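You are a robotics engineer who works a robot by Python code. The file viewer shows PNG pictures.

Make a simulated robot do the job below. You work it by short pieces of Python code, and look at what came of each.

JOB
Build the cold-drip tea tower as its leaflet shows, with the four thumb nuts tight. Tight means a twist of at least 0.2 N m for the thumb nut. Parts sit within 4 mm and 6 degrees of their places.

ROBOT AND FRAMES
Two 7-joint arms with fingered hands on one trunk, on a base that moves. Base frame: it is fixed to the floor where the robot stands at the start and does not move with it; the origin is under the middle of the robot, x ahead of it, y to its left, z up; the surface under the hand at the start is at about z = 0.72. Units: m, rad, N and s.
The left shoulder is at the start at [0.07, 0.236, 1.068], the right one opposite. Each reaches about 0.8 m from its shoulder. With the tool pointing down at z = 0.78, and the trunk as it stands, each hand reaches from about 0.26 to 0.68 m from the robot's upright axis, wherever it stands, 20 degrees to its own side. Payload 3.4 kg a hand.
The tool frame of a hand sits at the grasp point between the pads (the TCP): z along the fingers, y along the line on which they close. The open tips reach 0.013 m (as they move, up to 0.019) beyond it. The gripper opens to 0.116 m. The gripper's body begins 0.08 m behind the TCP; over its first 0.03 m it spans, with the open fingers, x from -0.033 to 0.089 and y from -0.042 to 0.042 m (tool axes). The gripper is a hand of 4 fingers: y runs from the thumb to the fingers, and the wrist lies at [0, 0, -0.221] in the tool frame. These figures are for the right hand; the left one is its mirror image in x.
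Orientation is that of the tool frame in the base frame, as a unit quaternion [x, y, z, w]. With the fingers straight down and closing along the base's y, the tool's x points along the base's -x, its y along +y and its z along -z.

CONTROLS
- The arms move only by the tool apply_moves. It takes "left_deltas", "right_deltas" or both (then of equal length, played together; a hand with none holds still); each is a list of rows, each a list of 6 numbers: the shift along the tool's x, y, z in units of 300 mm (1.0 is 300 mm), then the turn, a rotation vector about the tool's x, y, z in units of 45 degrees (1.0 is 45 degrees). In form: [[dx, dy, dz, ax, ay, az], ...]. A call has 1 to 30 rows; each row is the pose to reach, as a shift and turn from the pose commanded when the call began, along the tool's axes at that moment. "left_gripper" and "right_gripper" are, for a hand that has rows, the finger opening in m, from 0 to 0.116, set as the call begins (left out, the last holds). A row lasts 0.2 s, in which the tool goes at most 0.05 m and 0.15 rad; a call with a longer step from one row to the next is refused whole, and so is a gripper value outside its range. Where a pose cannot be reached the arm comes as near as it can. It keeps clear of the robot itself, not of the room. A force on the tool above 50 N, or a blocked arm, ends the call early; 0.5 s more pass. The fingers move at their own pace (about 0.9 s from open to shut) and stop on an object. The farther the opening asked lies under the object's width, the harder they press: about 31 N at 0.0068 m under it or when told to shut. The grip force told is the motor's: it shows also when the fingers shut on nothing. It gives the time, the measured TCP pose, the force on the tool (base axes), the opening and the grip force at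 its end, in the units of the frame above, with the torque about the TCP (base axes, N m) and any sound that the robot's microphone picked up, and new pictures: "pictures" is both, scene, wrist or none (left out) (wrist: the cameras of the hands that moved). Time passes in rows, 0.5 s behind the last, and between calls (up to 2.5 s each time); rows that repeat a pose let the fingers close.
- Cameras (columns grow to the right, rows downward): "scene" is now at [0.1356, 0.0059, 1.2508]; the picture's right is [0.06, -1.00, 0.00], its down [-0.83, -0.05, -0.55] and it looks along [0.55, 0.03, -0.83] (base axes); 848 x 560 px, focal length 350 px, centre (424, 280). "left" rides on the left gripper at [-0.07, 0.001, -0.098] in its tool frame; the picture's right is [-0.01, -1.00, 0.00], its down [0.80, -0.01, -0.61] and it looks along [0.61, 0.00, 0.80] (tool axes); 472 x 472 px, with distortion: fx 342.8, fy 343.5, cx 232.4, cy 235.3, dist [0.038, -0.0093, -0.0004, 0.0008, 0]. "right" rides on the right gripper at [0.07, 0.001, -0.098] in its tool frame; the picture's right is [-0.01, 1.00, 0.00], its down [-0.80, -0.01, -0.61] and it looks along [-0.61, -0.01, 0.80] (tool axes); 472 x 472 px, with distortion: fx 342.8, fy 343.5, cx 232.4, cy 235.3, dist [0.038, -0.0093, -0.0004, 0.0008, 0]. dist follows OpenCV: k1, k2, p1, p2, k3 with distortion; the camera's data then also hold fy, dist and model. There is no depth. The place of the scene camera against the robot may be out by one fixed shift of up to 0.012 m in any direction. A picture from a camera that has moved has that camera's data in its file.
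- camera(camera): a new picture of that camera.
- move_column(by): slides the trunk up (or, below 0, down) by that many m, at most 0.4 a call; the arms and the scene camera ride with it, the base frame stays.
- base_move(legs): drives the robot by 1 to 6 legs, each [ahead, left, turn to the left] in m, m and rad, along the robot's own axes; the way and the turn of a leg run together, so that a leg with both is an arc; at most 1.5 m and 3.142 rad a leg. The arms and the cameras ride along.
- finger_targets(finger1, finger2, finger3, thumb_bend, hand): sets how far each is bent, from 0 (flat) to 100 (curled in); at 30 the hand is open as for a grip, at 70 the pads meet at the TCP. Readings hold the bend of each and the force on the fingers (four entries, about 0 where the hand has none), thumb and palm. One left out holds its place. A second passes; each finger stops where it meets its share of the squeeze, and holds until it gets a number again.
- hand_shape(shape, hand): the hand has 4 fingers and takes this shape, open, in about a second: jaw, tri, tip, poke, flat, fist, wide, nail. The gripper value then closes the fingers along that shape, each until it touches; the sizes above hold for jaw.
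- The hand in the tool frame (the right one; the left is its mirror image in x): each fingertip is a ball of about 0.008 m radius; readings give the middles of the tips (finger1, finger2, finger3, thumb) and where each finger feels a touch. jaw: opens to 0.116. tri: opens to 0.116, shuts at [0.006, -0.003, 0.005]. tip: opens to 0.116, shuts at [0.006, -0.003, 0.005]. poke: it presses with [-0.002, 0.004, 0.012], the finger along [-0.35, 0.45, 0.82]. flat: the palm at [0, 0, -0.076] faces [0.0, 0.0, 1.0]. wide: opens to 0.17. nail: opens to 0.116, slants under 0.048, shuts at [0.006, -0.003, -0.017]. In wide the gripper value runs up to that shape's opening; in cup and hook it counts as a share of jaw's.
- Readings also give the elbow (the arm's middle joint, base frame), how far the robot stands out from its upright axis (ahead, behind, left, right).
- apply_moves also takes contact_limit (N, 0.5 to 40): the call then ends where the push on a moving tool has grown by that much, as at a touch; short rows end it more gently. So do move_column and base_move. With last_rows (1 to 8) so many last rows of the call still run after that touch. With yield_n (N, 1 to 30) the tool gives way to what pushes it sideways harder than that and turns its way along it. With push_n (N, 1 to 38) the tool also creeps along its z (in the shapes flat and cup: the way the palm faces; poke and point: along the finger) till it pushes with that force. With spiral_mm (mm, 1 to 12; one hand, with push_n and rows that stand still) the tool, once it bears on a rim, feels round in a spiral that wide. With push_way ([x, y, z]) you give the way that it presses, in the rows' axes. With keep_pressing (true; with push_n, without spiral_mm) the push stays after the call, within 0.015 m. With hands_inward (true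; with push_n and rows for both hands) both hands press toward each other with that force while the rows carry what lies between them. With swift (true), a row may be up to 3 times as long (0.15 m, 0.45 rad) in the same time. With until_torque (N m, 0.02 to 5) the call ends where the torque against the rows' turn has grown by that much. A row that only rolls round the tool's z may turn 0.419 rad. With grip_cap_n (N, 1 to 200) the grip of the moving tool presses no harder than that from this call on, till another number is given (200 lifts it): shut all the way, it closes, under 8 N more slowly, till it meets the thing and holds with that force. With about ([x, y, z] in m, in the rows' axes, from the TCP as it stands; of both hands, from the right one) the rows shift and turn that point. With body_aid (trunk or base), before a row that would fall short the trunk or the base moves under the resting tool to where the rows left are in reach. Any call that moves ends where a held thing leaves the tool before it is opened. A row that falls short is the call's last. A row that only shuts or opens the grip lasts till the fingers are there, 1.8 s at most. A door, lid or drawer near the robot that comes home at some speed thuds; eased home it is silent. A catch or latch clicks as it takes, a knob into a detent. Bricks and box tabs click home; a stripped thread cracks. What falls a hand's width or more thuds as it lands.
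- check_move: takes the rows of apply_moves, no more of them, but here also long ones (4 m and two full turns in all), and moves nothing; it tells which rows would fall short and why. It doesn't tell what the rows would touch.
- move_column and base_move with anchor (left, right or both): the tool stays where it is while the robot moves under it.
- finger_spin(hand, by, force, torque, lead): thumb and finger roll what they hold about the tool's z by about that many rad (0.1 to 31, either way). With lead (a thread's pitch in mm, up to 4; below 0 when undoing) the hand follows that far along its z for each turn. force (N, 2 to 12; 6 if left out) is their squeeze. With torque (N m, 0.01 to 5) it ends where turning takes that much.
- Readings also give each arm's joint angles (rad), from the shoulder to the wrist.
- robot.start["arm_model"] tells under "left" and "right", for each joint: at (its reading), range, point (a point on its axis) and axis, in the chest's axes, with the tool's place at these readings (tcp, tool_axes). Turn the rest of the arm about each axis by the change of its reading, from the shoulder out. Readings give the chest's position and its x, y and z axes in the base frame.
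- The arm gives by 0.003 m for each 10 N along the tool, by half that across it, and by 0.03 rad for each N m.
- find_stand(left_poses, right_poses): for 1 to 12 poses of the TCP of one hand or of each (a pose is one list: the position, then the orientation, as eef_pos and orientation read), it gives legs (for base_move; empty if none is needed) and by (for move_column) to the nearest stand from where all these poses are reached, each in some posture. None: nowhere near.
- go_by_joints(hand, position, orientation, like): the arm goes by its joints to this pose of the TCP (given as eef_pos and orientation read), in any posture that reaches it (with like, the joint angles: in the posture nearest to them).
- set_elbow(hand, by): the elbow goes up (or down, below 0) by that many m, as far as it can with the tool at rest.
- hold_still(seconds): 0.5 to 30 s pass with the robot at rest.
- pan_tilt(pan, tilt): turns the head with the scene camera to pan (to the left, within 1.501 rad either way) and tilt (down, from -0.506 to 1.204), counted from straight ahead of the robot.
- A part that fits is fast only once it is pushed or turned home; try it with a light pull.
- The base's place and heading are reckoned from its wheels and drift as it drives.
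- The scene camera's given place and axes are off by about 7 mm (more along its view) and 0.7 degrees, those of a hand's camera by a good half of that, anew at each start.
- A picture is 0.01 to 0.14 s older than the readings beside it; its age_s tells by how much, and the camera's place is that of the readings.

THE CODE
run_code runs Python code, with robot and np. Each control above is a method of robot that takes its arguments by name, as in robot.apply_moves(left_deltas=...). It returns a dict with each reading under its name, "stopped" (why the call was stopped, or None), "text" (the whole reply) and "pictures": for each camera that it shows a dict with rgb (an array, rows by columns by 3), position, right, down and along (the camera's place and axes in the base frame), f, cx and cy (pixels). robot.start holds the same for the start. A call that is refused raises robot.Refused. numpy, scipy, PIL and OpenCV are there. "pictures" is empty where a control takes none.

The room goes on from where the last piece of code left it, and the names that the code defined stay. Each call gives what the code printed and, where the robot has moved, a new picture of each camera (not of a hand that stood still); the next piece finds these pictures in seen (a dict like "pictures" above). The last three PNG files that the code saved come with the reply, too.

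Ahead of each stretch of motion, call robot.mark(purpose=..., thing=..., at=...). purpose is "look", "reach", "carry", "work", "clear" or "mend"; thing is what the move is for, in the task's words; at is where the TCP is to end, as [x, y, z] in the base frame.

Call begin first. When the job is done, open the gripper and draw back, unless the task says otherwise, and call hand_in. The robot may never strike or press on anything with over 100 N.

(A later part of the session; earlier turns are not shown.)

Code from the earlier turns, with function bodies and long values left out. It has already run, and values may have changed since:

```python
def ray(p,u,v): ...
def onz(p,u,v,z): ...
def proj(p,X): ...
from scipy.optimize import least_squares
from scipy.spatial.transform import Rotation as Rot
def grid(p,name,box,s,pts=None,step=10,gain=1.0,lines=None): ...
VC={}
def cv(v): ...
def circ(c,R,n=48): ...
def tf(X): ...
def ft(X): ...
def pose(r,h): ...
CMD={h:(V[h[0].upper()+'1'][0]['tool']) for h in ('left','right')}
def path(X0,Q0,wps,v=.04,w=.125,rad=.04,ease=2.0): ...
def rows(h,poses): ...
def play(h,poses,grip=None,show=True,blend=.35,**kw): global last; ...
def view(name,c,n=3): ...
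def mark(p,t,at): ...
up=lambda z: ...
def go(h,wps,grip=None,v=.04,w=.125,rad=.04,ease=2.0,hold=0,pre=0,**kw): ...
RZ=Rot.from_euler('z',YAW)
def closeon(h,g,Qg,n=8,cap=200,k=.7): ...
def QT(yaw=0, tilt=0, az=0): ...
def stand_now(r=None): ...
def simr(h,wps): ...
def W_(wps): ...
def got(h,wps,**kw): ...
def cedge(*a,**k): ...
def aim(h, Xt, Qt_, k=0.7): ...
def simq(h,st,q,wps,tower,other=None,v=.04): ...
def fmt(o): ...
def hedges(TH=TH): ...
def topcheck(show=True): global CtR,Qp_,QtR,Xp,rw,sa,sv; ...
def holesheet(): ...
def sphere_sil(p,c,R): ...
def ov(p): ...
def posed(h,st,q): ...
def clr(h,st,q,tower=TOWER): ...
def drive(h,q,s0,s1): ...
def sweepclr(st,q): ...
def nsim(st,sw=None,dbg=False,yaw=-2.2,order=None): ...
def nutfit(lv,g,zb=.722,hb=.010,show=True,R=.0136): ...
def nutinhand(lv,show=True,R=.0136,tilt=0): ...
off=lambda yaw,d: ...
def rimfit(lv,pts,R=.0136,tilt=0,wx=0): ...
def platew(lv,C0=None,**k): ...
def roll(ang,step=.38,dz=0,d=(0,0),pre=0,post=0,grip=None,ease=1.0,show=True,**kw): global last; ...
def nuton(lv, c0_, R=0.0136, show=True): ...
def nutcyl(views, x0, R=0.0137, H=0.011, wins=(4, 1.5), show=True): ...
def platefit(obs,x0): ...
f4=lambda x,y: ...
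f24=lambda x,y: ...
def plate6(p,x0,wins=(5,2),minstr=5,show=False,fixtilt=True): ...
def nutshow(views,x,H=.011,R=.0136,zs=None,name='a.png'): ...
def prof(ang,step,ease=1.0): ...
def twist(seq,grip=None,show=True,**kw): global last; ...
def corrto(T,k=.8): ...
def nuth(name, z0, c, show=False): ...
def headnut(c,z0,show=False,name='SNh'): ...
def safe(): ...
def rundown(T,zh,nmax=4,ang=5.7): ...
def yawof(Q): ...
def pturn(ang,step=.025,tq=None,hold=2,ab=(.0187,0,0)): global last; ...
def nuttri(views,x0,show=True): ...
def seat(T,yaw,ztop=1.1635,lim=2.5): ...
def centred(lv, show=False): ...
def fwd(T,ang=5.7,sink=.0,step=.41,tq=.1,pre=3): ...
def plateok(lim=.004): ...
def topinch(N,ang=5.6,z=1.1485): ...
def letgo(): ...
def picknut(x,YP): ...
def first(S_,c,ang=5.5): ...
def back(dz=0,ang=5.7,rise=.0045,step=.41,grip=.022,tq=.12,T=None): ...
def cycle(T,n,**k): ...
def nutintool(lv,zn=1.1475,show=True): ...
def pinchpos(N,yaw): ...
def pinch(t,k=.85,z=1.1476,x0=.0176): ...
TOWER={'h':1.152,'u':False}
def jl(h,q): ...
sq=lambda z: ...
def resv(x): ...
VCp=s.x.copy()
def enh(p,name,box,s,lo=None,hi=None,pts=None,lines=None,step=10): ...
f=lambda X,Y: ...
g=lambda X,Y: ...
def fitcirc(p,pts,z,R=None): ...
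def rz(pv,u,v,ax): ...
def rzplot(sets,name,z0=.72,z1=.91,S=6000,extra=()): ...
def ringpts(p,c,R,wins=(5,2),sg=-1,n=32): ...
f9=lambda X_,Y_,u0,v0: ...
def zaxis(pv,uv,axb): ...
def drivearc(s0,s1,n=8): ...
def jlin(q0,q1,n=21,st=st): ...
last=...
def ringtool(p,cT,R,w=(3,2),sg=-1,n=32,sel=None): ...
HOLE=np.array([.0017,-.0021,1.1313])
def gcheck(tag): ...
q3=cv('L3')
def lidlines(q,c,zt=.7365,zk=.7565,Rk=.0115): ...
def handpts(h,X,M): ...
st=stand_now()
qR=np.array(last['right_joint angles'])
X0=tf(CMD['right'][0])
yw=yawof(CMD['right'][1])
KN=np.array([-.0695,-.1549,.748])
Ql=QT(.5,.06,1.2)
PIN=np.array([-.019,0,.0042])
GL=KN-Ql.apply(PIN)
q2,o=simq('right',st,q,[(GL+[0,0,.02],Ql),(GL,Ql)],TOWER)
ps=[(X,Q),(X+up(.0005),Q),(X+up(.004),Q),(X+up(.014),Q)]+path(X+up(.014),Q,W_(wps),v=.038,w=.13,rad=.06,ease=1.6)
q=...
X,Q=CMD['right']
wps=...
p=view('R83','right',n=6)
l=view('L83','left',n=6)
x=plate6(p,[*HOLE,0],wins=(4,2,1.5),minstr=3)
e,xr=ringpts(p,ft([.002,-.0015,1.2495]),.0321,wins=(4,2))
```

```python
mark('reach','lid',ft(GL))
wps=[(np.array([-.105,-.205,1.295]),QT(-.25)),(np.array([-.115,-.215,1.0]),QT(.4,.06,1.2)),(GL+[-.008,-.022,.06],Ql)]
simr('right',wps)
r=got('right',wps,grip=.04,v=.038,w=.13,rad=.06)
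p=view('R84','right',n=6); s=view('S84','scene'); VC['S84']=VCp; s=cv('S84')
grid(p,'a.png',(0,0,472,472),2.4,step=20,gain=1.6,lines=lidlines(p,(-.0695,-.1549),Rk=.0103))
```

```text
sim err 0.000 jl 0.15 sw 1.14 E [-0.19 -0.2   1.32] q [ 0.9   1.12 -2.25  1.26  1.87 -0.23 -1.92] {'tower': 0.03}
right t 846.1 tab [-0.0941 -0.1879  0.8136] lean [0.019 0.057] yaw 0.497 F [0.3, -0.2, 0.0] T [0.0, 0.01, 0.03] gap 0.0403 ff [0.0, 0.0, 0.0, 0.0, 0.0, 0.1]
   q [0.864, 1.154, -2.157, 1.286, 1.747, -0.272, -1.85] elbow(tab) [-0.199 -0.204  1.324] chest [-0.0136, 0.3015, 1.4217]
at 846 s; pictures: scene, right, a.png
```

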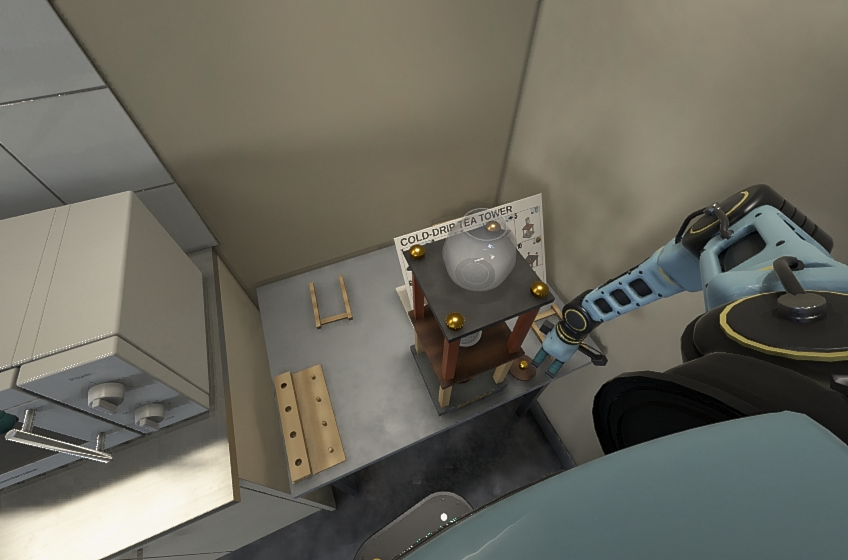

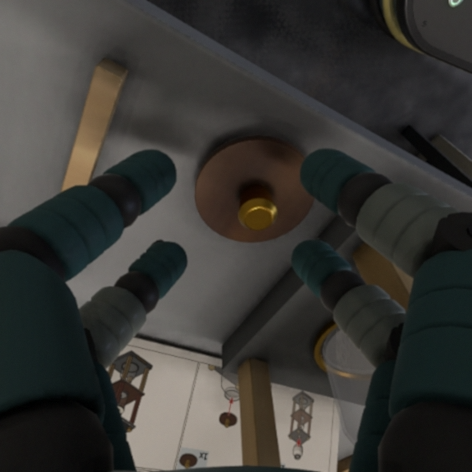

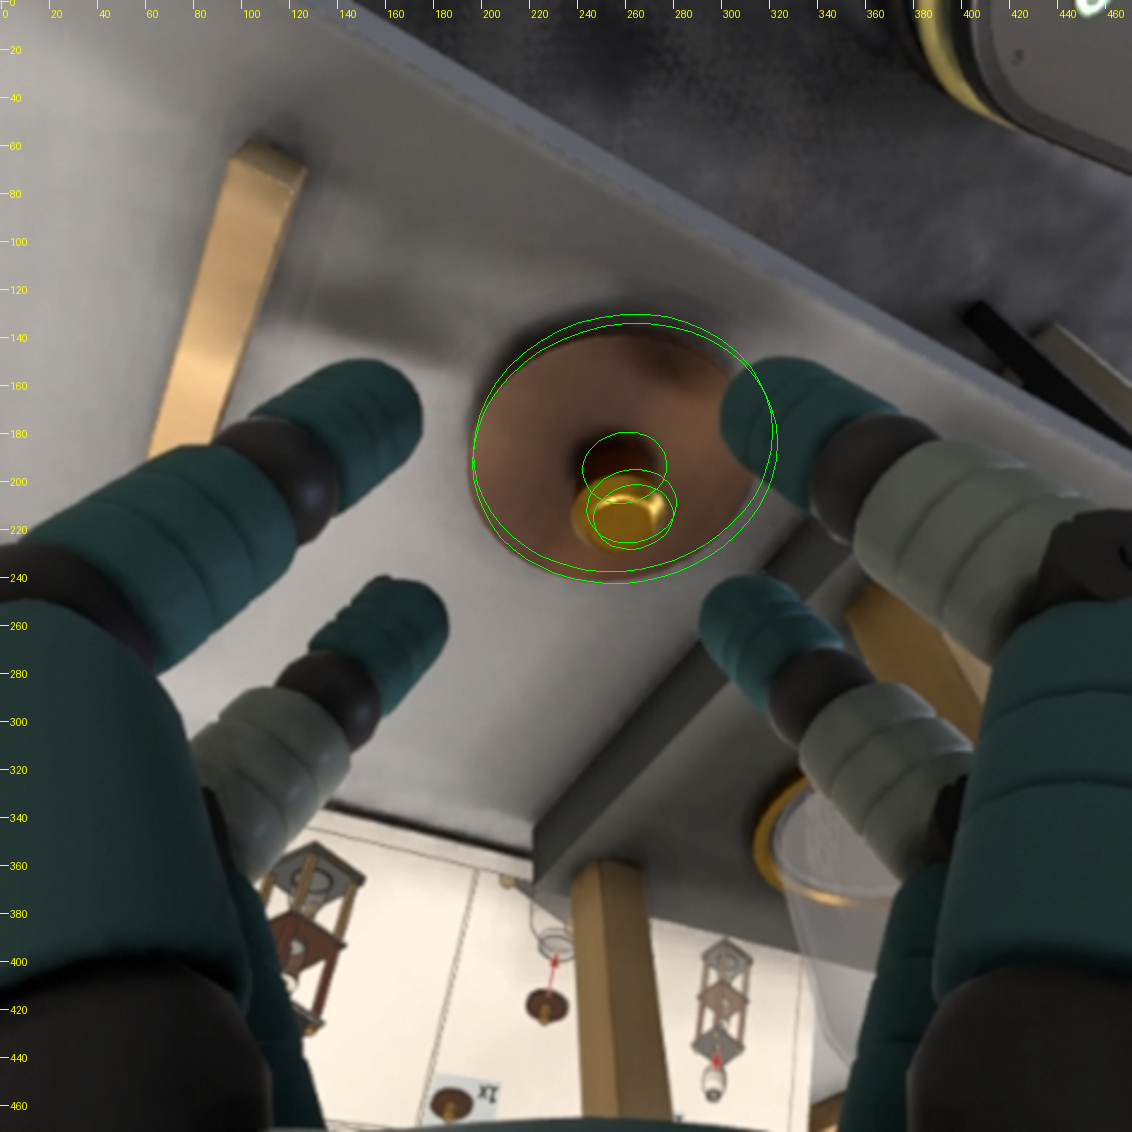

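```python
p=view('R84','right',n=10)
for z in(.733,.736,.739):
    c=ft([-.0685,-.1568,z]); pts=cedge(p,c,.0352,4,1,n=36,sel=lambda t:(t>3.6 or t<1.3)); xx,rs=fitcirc(p,pts,z); print(z,xx,rs[::2])
enh(p,'a.png',(185,120,325,255),8,step=10,lo=5,hi=170,pts=pts)
```

```text
0.733 [-0.0673 -0.1561  0.0374] [ 0.1  0.1  0.2 -0.  -0.8 -0.8  1.2  0.8 -0.8 -0.5 -0.1  0. ]
0.736 [-0.068  -0.1569  0.0364] [ 0.2  0.2  0.  -0.3  0.5  0.5 -3.1  0.9 -0.4 -0.1  0.1  0.2]
0.739 [-0.069  -0.1581  0.0353] [ 0.   0.1 -0.  -0.2  1.1 -2.3 -2.5  0.8 -0.2 -0.   0.   0. ]
at 846 s; pictures: a.png
```

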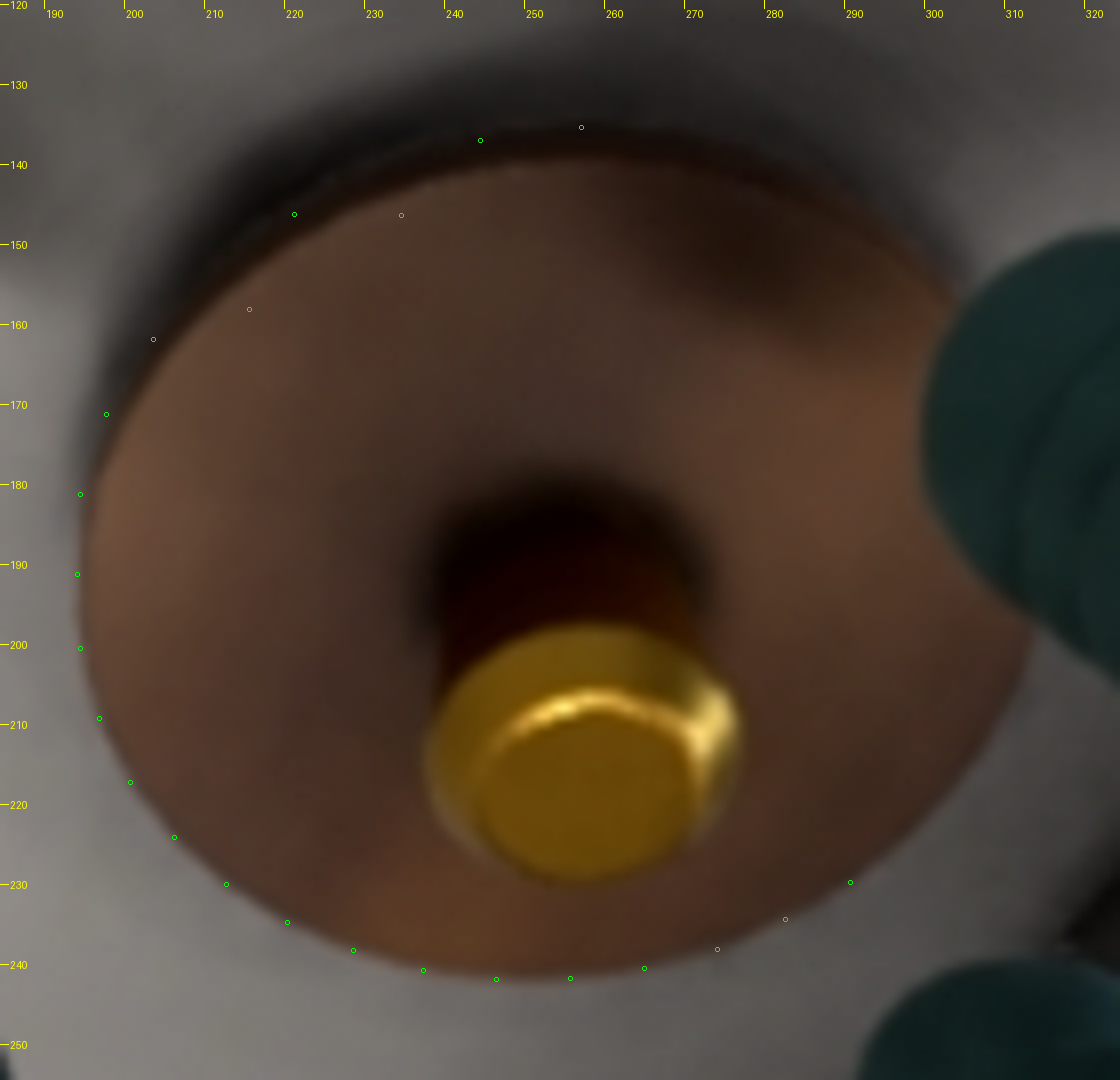

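```python
f8=lambda X_,Y_:(X_/8+184.5,Y_/8+119.5)
dpt=[f8(*x) for x in[(575,157),(330,218),(200,310),(95,480),(78,600),(130,780),(290,922),(530,982),(720,948),(900,850),(1030,640),(830,205)]]
hd=[f8(*x) for x in[(423,760),(590,622),(745,740),(470,670),(690,655),(460,830),(720,810)]]
tp=[f8(*x) for x in[(470,790),(590,700),(700,780),(580,882),(500,855),(665,855),(510,735),(670,725)]]
for z in(.733,.736,.739): print('disc',z,fitcirc(p,dpt,z))
for z in(.750,.753,.756): print('head',z,fitcirc(p,hd,z)[0])
for z in(.754,.757,.760): print('top',z,fitcirc(p,tp,z)[0])
q=cv('L13'); g8=lambda X_,Y_:(X_/8+74.5,Y_/8+69.5)
d13=[g8(*x) for x in[(400,113),(200,157),(105,280),(82,420),(130,590),(270,745),(520,835),(720,790),(820,660),(840,530),(790,350),(640,185)]]
for z in(.733,.736,.739): print('L13 disc',z,fitcirc(q,d13,z))
# base plate corner seen in this picture, as a height check
print('base corner',[tf(onz(p,221.5,345.5,z)).round(4) for z in(.719,.721,.723)], 'top',[tf(onz(p,221.8,369,z)).round(4) for z in(.74,.745)])
```

```text
disc 0.733 (array([-0.0655, -0.1556,  0.0363]), array([-0.2,  0.1,  0.2,  0.1, -0.1, -0. , -0.2,  0.1, -0. ,  0.4, -0.4,  0.1]))
disc 0.736 (array([-0.0671, -0.1568,  0.0356]), array([-0.2,  0.1,  0.2,  0. , -0.1, -0. , -0.2,  0.1, -0. ,  0.4, -0.4,  0.1]))
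disc 0.739 (array([-0.0687, -0.1581,  0.035 ]), array([-0.2,  0.1,  0.2,  0. , -0.1, -0. , -0.2,  0.1, -0. ,  0.4, -0.4,  0.1]))
head 0.75 [-0.065  -0.1552  0.0111]
head 0.753 [-0.0668 -0.1566  0.0109]
head 0.756 [-0.0686 -0.158   0.0107]
top 0.754 [-0.0646 -0.1552  0.0079]
top 0.757 [-0.0664 -0.1566  0.0077]
top 0.76 [-0.0682 -0.1581  0.0076]
L13 disc 0.733 (array([-0.0681, -0.1544,  0.036 ]), array([-0.5,  0.5,  0.1, -0. ,  0.1, -0.3, -0.3,  0.7,  0.1, -0.2, -0.1,  0.1]))
L13 disc 0.736 (array([-0.0693, -0.1536,  0.0356]), array([-0.5,  0.5,  0.1, -0. ,  0.1, -0.3, -0.3,  0.7,  0.1, -0.2, -0.1,  0.1]))
L13 disc 0.739 (array([-0.0705, -0.1527,  0.0352]), array([-0.5,  0.5,  0.1, -0. ,  0.1, -0.3, -0.3,  0.7,  0.1, -0.2, -0.1,  0.1]))
base corner [array([ 0.1035, -0.092 ,  0.719 ]), array([ 0.1007, -0.0934,  0.721 ]), array([ 0.098 , -0.0949,  0.723 ])] top [array([ 0.1081, -0.0897,  0.74  ]), array([ 0.1001, -0.0939,  0.745 ])]
at 846 s; pictures: none, as the robot has not moved
```

```python
KN=np.array([-.0674,-.157,.749]); PIN=np.array([-.0188,0,.0045]); GL=KN-Ql.apply(PIN); print(GL,tf(CMD['right'][0]),tf(pose(last,'right')[0]))
Xt,Qt=aim('right',GL,Ql,k=.5)
mark('reach','lid',ft(GL))
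r=go('right',[(Xt+up(.026),Qt),(Xt,Qt)],v=.013,ease=1.5,rad=.012)
p=view('R85','right',n=8); X,Q=p['tool']; print('pinch pt',tf(X+Q.apply(PIN)),r['right_fingertips'])
enh(p,'a.png',(110,110,370,340),4.5,step=20,lo=5,hi=170,lines=[proj(p,circ(ft([*KN[:2],z]),R)) for z,R in((.7365,.0355),(.754,.0109),(.7585,.0077))])
```

```text
[-0.084  -0.1662  0.7526] [-0.0942 -0.1868  0.8121] [-0.0941 -0.1879  0.8136]
right t 847.9 tab [-0.0853 -0.1643  0.7506] lean [0.019 0.057] yaw 0.497 F [0.3, 1.1, -0.3] T [0.02, 0.02, 0.04] gap 0.0403 ff [0.0, 0.0, 0.0, 0.1, 0.1, 0.0]
   q [0.597, 0.904, -1.922, 0.932, 1.979, -0.293, -2.103] elbow(tab) [-0.196 -0.164  1.26 ] chest [-0.0135, 0.3017, 1.4217]
pinch pt [-0.0685 -0.1551  0.7468] [[0.0192, 0.0278, 0.0035], [-0.0181, 0.0284, 0.0051], [-0.0187, -0.0281, 0.0032], [0.0191, -0.0285, 0.0057]]
at 848 s; pictures: scene, right, a.png
```

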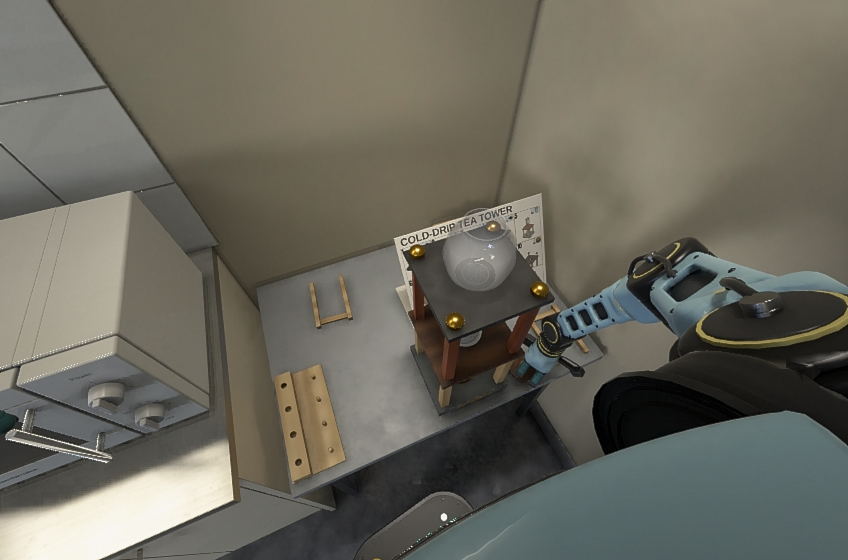

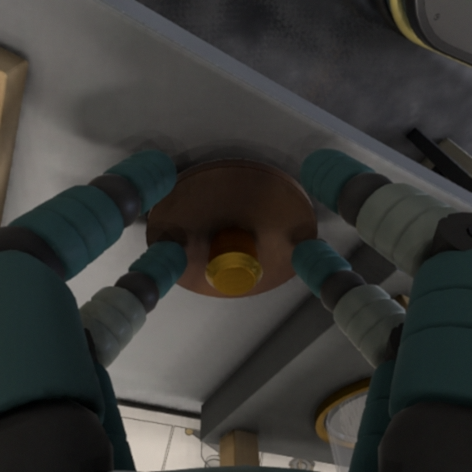

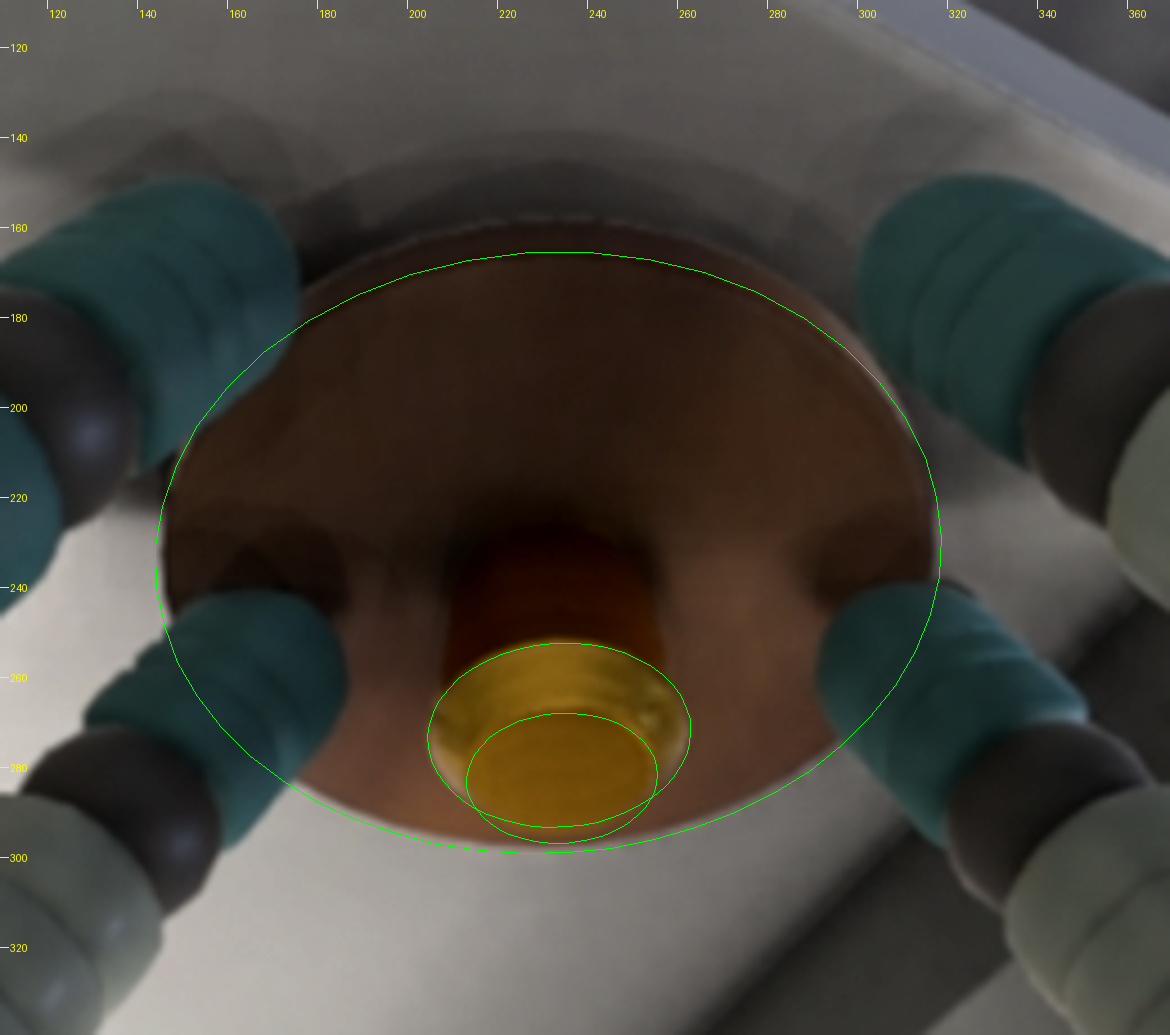

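```python
KN=np.array([-.0667,-.1565,.748]); GL=KN-Ql.apply(PIN)
r=closeon('right',ft(GL),RZ*Ql,n=10,cap=14,k=.85)
print(r['right_fingertips'],r['right_touch'],r['right_grip_force'])
p=view('R86','right',n=8); X,Q=p['tool']; print('pinch pt',tf(X+Q.apply(PIN)))
enh(p,'a.png',(110,110,370,340),4.5,step=20,lo=5,hi=170,lines=[proj(p,circ(ft([*KN[:2],z]),R)) for z,R in((.735,.0356),(.753,.0109),(.7575,.0077))])
```

```text
right t 850.1 tab [-0.0844 -0.1665  0.7502] lean [0.02  0.055] yaw 0.495 F [0.3, -0.8, -1.5] T [0.01, 0.04, 0.04] gap 0.0086 ff [0.0, 10.9, 11.1, 0.0, 0.0, 0.0]
   q [0.592, 0.901, -1.909, 0.918, 1.986, -0.302, -2.119] elbow(tab) [-0.196 -0.163  1.256] chest [-0.0134, 0.3016, 1.4217]
   | right_touch: [-, [-0.0203, 0.0084, 0.0026], [-0.0199, -0.0106, 0.0038], -]
[[0.019, 0.0077, 0.0027], [-0.0189, 0.0142, 0.0041], [-0.0184, -0.0159, 0.0045], [0.0186, -0.0026, 0.0022]] [None, [-0.0203, 0.0084, 0.0026], [-0.0199, -0.0106, 0.0038], None] 13.8
pinch pt [-0.0676 -0.157   0.7474]
at 852 s; pictures: scene, right, a.png
```

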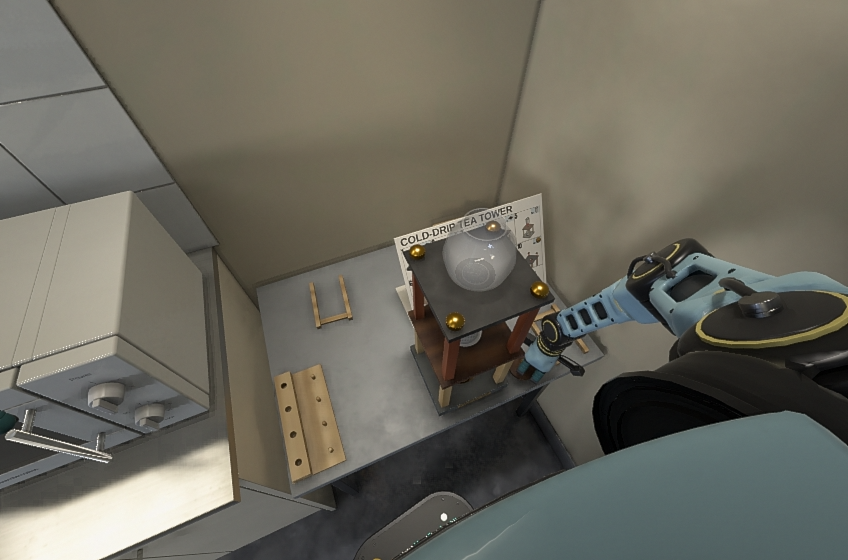

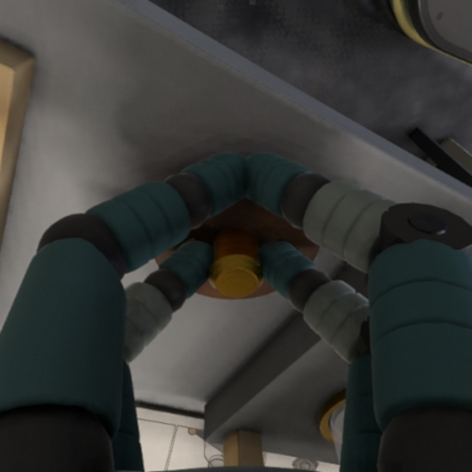

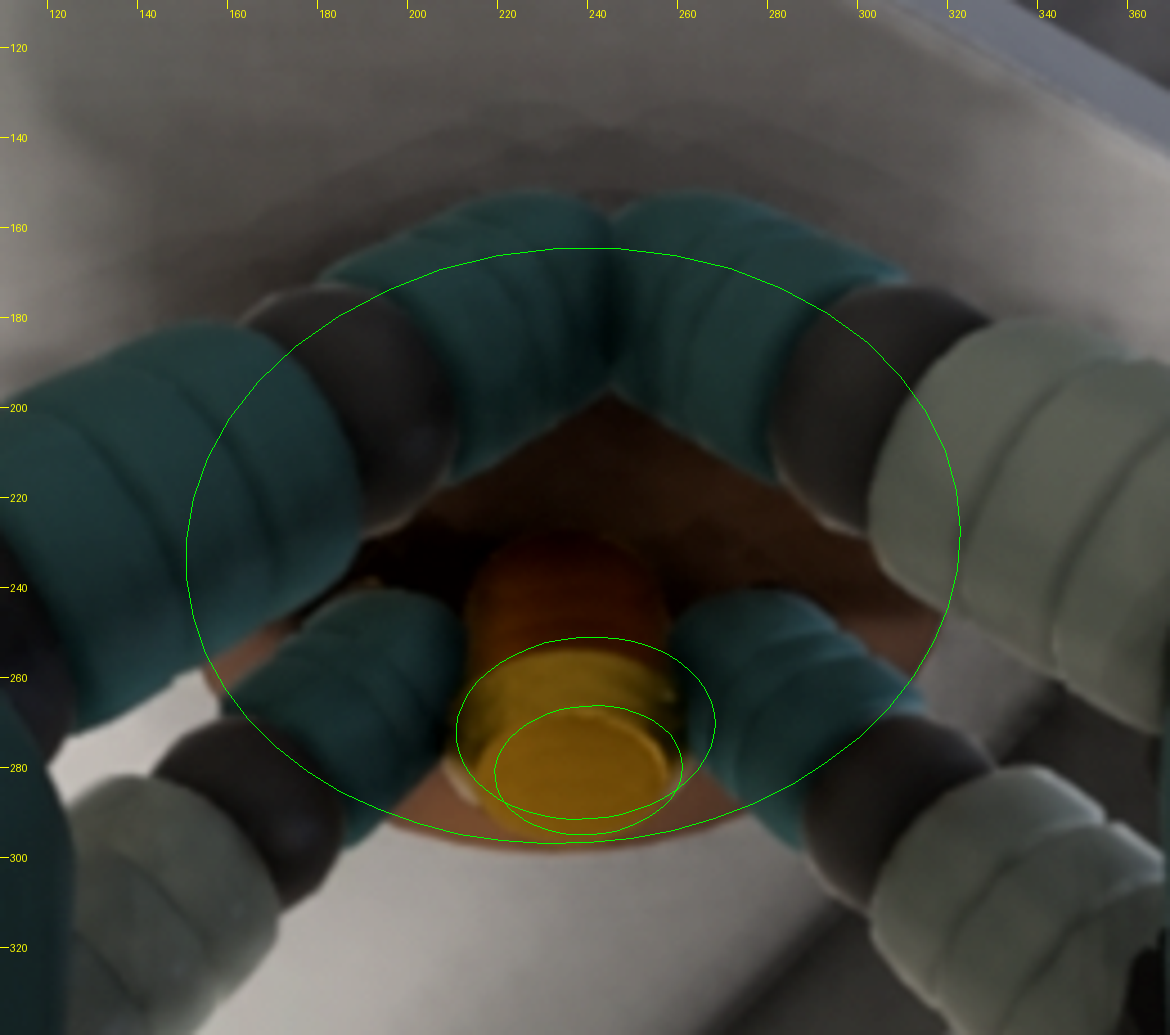

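```python
X,Q=CMD['right']; Xg,Qg_=p['tool']; LIDn=Qg_.inv().apply([0,0,1.]); print('lid normal in tool',LIDn)
Qc=RZ.inv()*Q
wp1=[(tf(X)+[-.002,-.004,.035],Qc),(np.array([-.106,-.203,.88]),Qc)]
wp2=[(np.array([-.115,-.215,1.05]),Qc),(np.array([-.105,-.20,1.31]),Qc),(np.array([-.04,-.045,1.31]),Qc),(np.array([-.0165,-.011,1.295]),Qc)]
simr('right',wp1+wp2)
mark('carry','lid',ft([-.0165,-.011,1.272]))
ps=[(X+up(.002),Q),(X+up(.007),Q)]+path(X+up(.007),Q,W_(wp1),v=.022,ease=1,rad=.02)
print(robot.check_move(right_deltas=rows('right',ps))['text'][:60])
r=play('right',ps); print(r['right_fingertips'],r['right_touch'])
p=view('R87','right',n=4); X,Q=p['tool']
KT=Qg_.inv().apply(ft([*KN[:2],.735])-Xg); print(KT)
def lidl(p,KT,n_=None):
    X,Q=p['tool']; n_=Q.apply(LIDn if n_ is None else n_); Rn=Rot.align_vectors([n_],[[0,0,1]])[0]; c=X+Q.apply(KT)
    return [proj(p,c+n_*dz+Rn.apply(circ([0,0,0],R))) for dz,R in((0,.0356),(.018,.0109),(.0225,.0077))]
enh(p,'a.png',(110,110,370,340),4.5,step=20,lo=5,hi=170,lines=lidl(p,KT))
```

```text
lid normal in tool [-0.0441  0.0388 -0.9983]
sim err 0.000 jl 0.19 sw -0.17 E [-0.22 -0.24  1.42] q [ 1.34  1.43 -1.01  2.19  1.76 -1.81 -1.14] {'tower': 0.013}
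every row is in reach
right fingertips at the last pose, as 
right t 855.2 tab [-0.1067 -0.2023  0.8798] lean [0.022 0.054] yaw 0.499 F [-0.2, -0.4, 0.2] T [0.02, -0.01, 0.01] gap 0.0086 ff [0.0, 11.0, 11.3, 0.0, 0.1, 0.0]
   q [0.953, 1.428, -2.087, 1.564, 1.487, -0.405, -1.73] elbow(tab) [-0.243 -0.238  1.377] chest [-0.0126, 0.3002, 1.4256]
   | right_touch: [-, [-0.0191, 0.009, 0.0033], [-0.0205, -0.0108, 0.0034], -]
[[0.019, 0.0077, 0.0027], [-0.0189, 0.0142, 0.0041], [-0.0184, -0.0159, 0.0045], [0.0186, -0.0026, 0.0022]] [None, [-0.0191, 0.009, 0.0033], [-0.0205, -0.0108, 0.0034], None]
[-0.0193 -0.0004  0.0169]
at 856 s; pictures: scene, right, a.png
```

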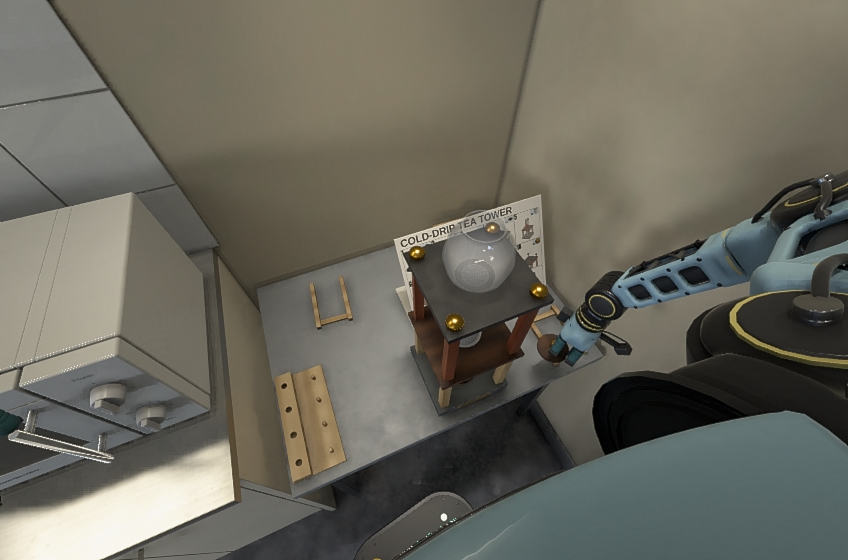

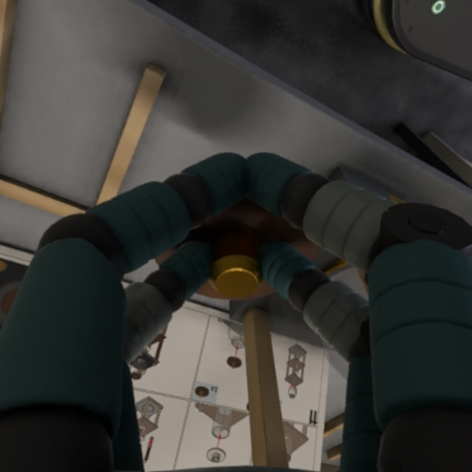

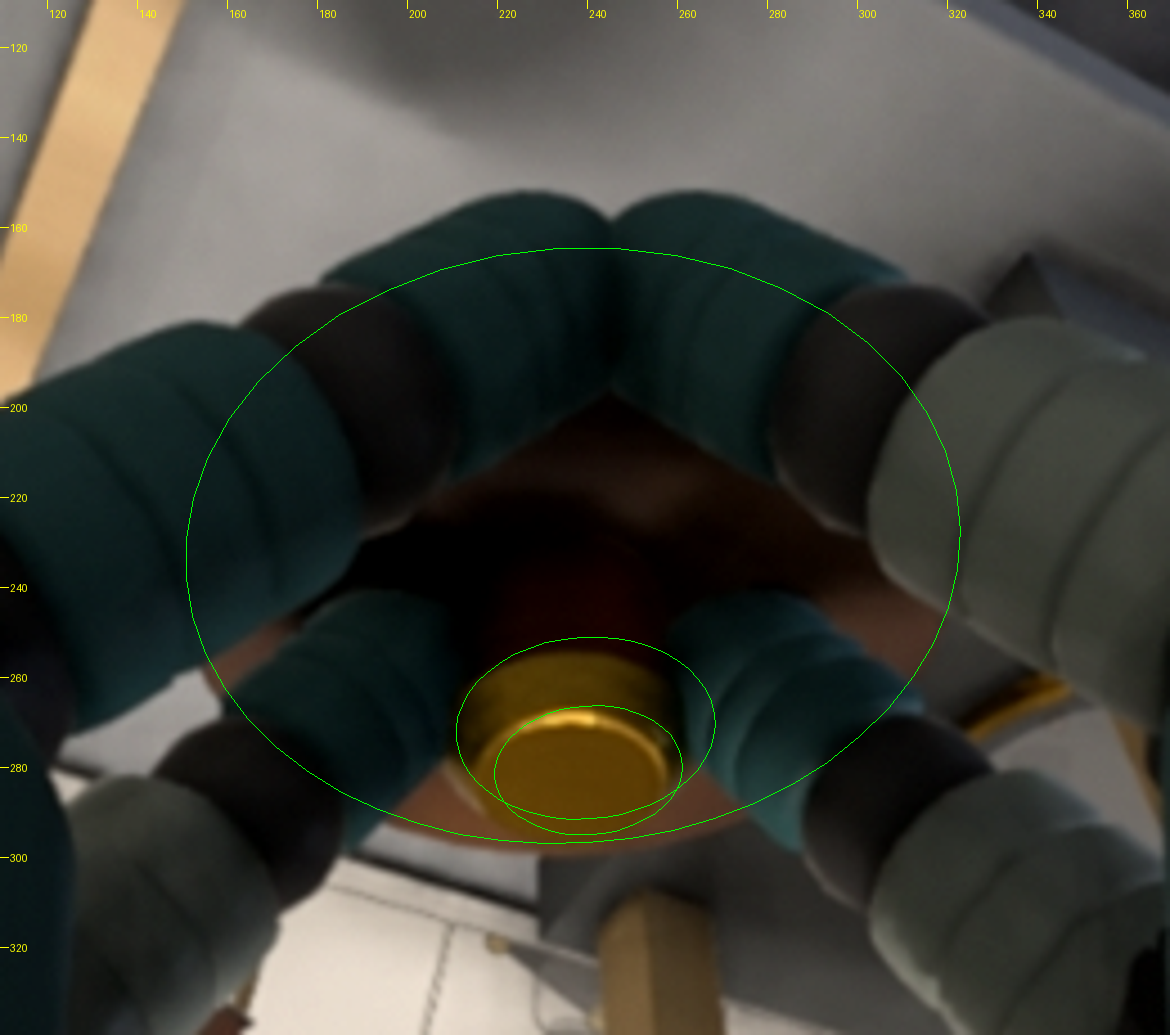

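```python
KT=np.array([-.0204,-.0016,.0169]); RIM=np.array([.002,-.0012,1.2497])
Qc=Ql; T1=RIM+[0,0,.026]-Qc.apply(KT); print(T1)
wp2=[(np.array([-.113,-.212,1.05]),Qc),(np.array([-.10,-.195,1.31]),Qc),(T1+[-.012,-.03,.016],Qc),(T1,Qc)]
simr('right',wp2)
mark('carry','lid',ft(T1-[0,0,.02]))
r=got('right',wp2,v=.036,rad=.06,ease=2.5); print(r['right_fingertips'],r['right_touch'])
p=view('R88','right',n=8); X,Q=p['tool']; s=view('S88','scene',n=5); VC['S88']=VCp; s=cv('S88'); l=view('L88','left',n=5)
print('lid centre',tf(X+Q.apply(KT)),'normal',RZ.inv().apply(Q.apply(LIDn)))
enh(p,'a.png',(0,0,472,472),2.4,step=20,lines=lidl(p,KT)+[proj(p,circ(ft(RIM),.0321))])
enh(s,'b.png',(430,160,550,300),7,step=10,lines=[proj(s,circ(ft(RIM),.0321))]); enh(l,'c.png',(260,320,345,410),10,step=10)
```

```text
[-0.017  -0.0105  1.2917]
sim err 0.000 jl 0.20 sw -0.18 E [-0.22 -0.24  1.42] q [ 1.21  1.42 -0.89  2.21  1.74 -1.81 -1.13] {'tower': 0.05}
right t 861.5 tab [-0.0227 -0.011   1.2904] lean [0.023 0.052] yaw 0.499 F [0.3, -0.2, -0.4] T [-0.02, 0.02, -0.01] gap 0.0086 ff [0.0, 10.8, 10.9, 0.0, 0.1, 0.1]
   q [1.194, 1.438, -0.864, 2.22, 1.749, -1.81, -1.127] elbow(tab) [-0.224 -0.239  1.42 ] chest [-0.0121, 0.3015, 1.4232]
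   | right_touch: [-, [-0.0196, 0.0086, 0.0038], [-0.0205, -0.0115, 0.0041], -]
[[0.019, 0.0077, 0.0027], [-0.0189, 0.0142, 0.0041], [-0.0184, -0.0159, 0.0045], [0.0186, -0.0026, 0.0022]] [None, [-0.0196, 0.0086, 0.0038], [-0.0205, -0.0115, 0.0041], None]
lid centre [-0.003  -0.0017  1.2742] normal [-0.0031  0.0046  1.    ]
at 867 s; pictures: scene, right, a.png, b.png, c.png
```

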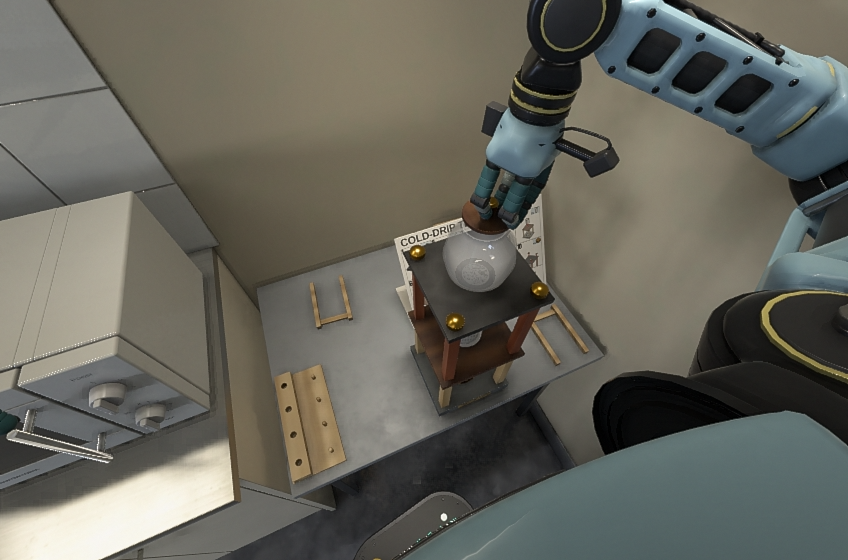

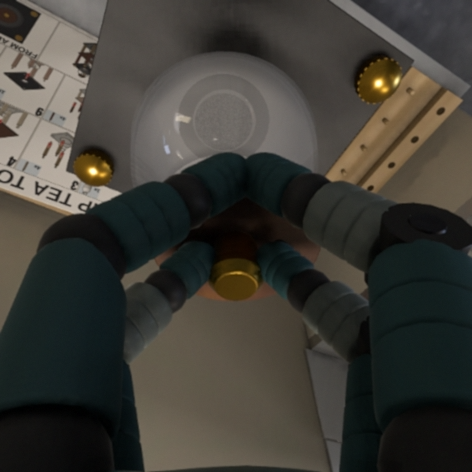

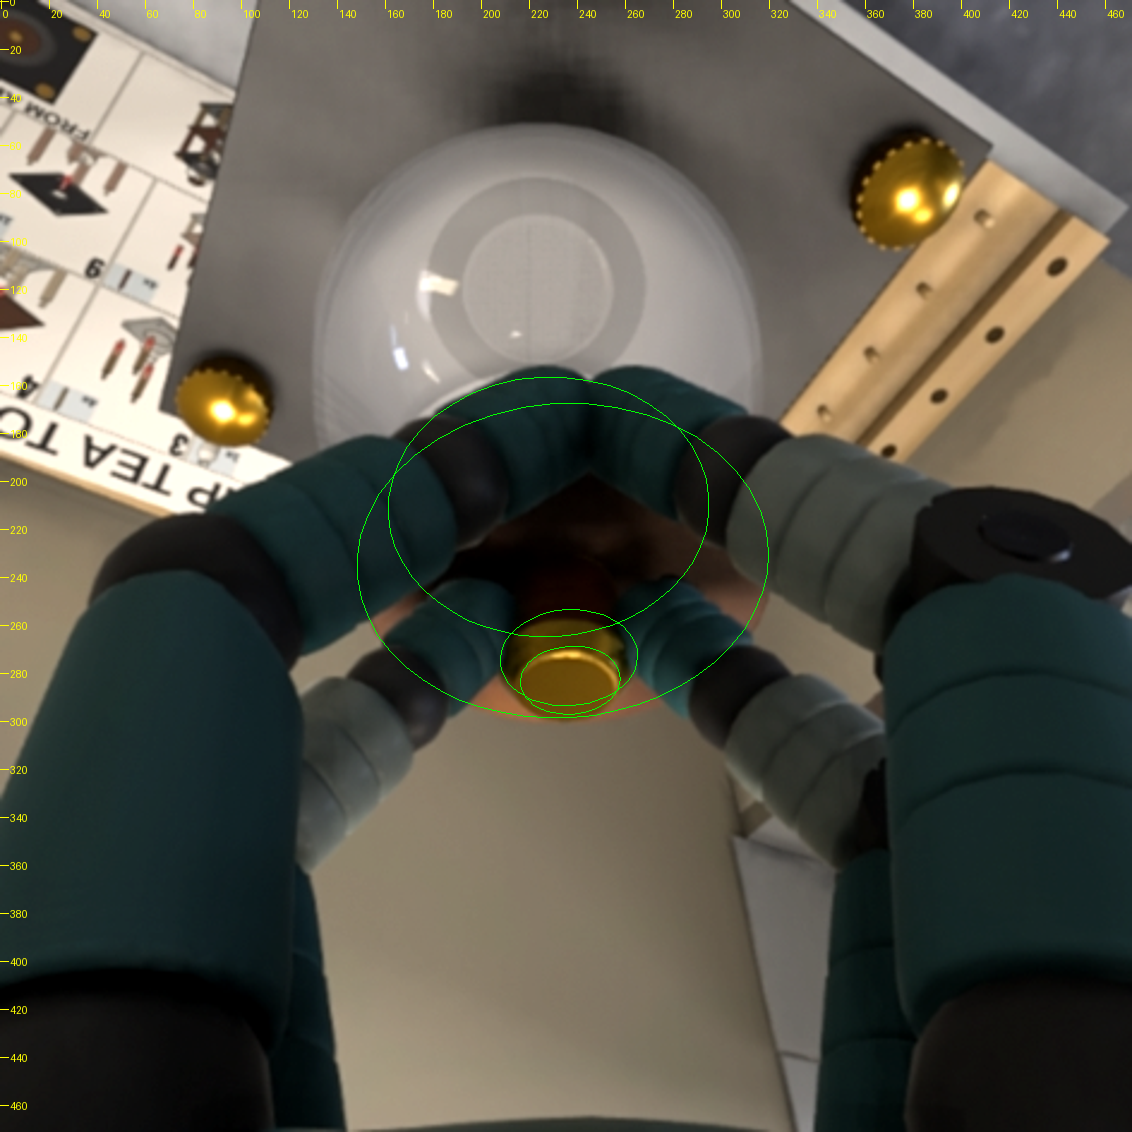

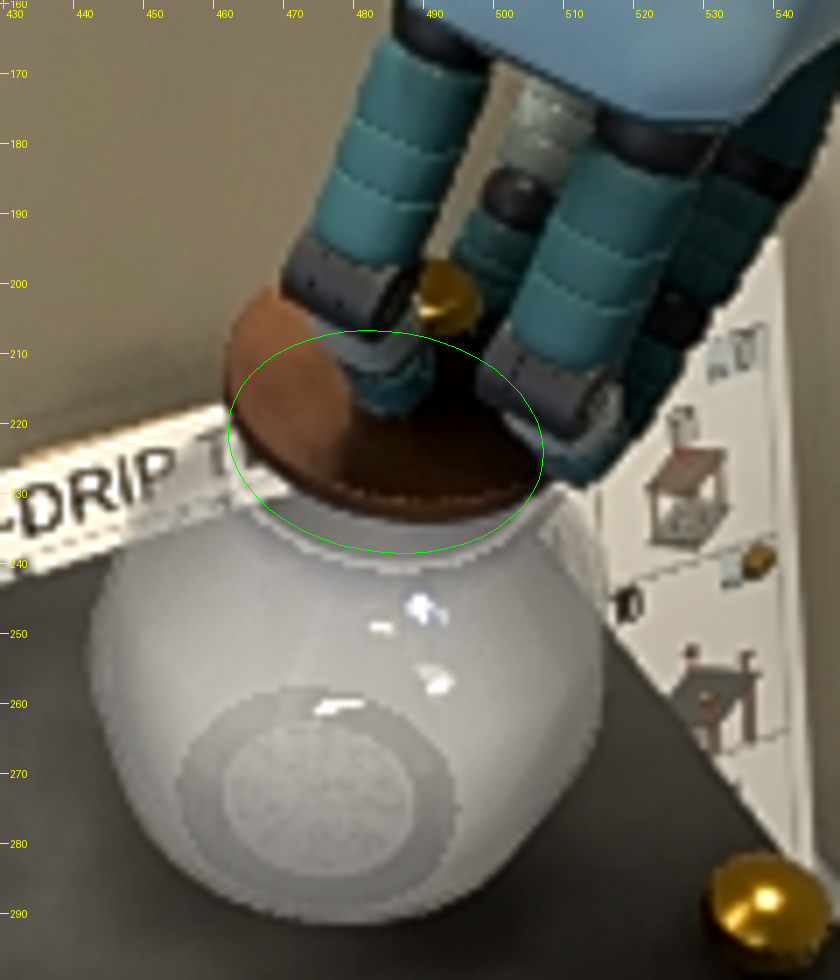

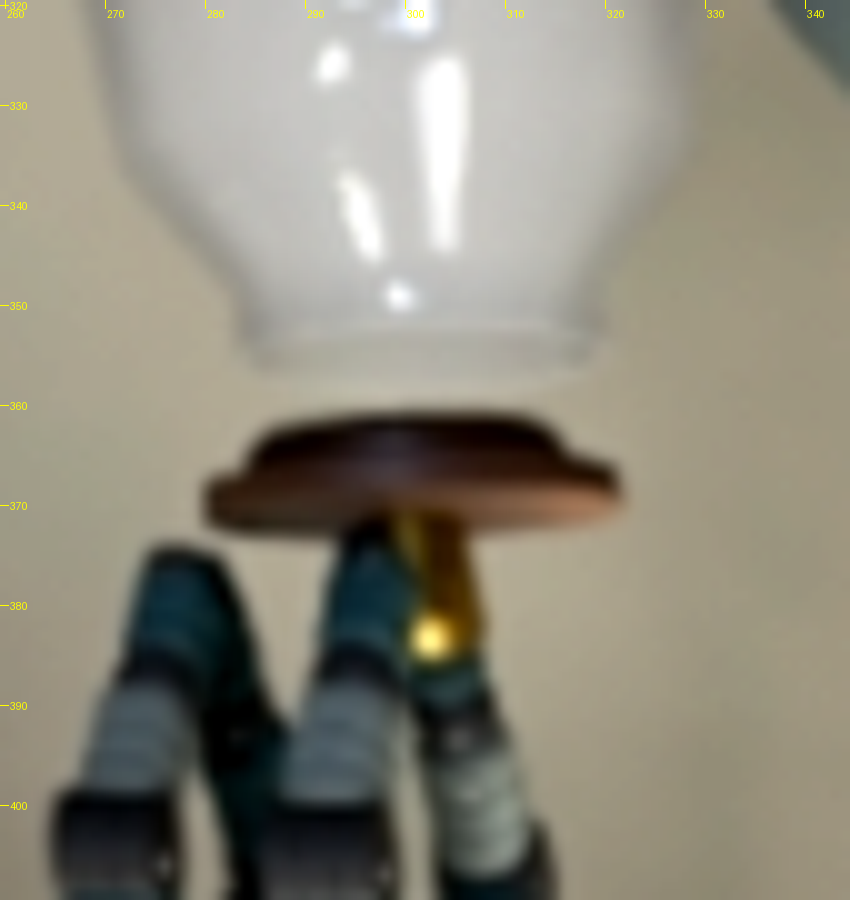

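```python
def lcheck(tag,show=True):
    p=view('R'+tag,'right',n=8); X,Q=p['tool']
    x=plate6(p,[*HOLE,0],wins=(6,3,1.5),minstr=3)
    pts=cedge(p,ft([x[0],x[1],x[2]]),.034,3,1,n=36); pts=[e for e in pts if e[1]<150]; ring=fitcirc(p,pts,x[2]); print('foot ring',ring[0],np.abs(ring[1]).max(),len(pts))
    # lid edge where it shows between and beside the fingers
    n_=Q.apply(LIDn); c=X+Q.apply(KT); Rn=Rot.align_vectors([n_],[[0,0,1]])[0]
    E=[e for e in cedge(p,c,.0356,4,1,n=120,Qc=Rn) if (e[1]>290 and(198<e[0]<214 or 254<e[0]<272)) or (e[0]<160 and 258<e[1]<268) or (e[0]>312 and 248<e[1]<259)]
    P=np.array([tf(o+d*((c-o)@n_)/(d@n_))[:2] for o,d in[ray(p,*e) for e in E]])
    s_=least_squares(lambda y:(np.linalg.norm(P-y,axis=1)-.0356)*1e3,tf(c)[:2],loss='cauchy',f_scale=.2,x_scale=1e-3)
    print('lid centre',s_.x.round(4),'nominal',tf(c),s_.fun.round(1),'tool',Q.inv().apply(ft([*s_.x,c[2]])-X).round(4))
    if show: enh(p,'a.png',(120,40,350,320),4,step=20,pts=pts+E,lines=[proj(p,circ(ft([ring[0][0],ring[0][1],RIM[2]]),.0321))])
    return x,ring[0],s_.x
x,ring,lc=lcheck('88')
p3=cv('R83'); x3=plate6(p3,[*HOLE,0],wins=(4,2,1.5),minstr=3); pts=cedge(p3,ft(x3[:3]),.034,3,1,n=36); print('R83 ring',fitcirc(p3,pts,x3[2])[0], 'rim',xr)
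```

```text
plate6 [ 0.0021 -0.0015  1.1339  0.0051] [1, 9, 7, 9] 8
foot ring [ 0.0021 -0.0022  0.0336] 0.5 26
lid centre [-0.0029 -0.0017] nominal [-0.003  -0.0017  1.2742] [-2.8  2.7 -3.  -1.5 -0.3  0.1  2.1  1.9  1.8  0.   0.1 -0.1  0.6 -3.1] tool [-0.0205 -0.0017  0.0169]
plate6 [ 0.002  -0.0024  1.1314  0.011 ] [14, 5, 8, 6] 15
R83 ring [ 0.0031 -0.002   0.034 ] rim [ 0.0021 -0.0009  0.0323]
at 871 s; pictures: a.png
```

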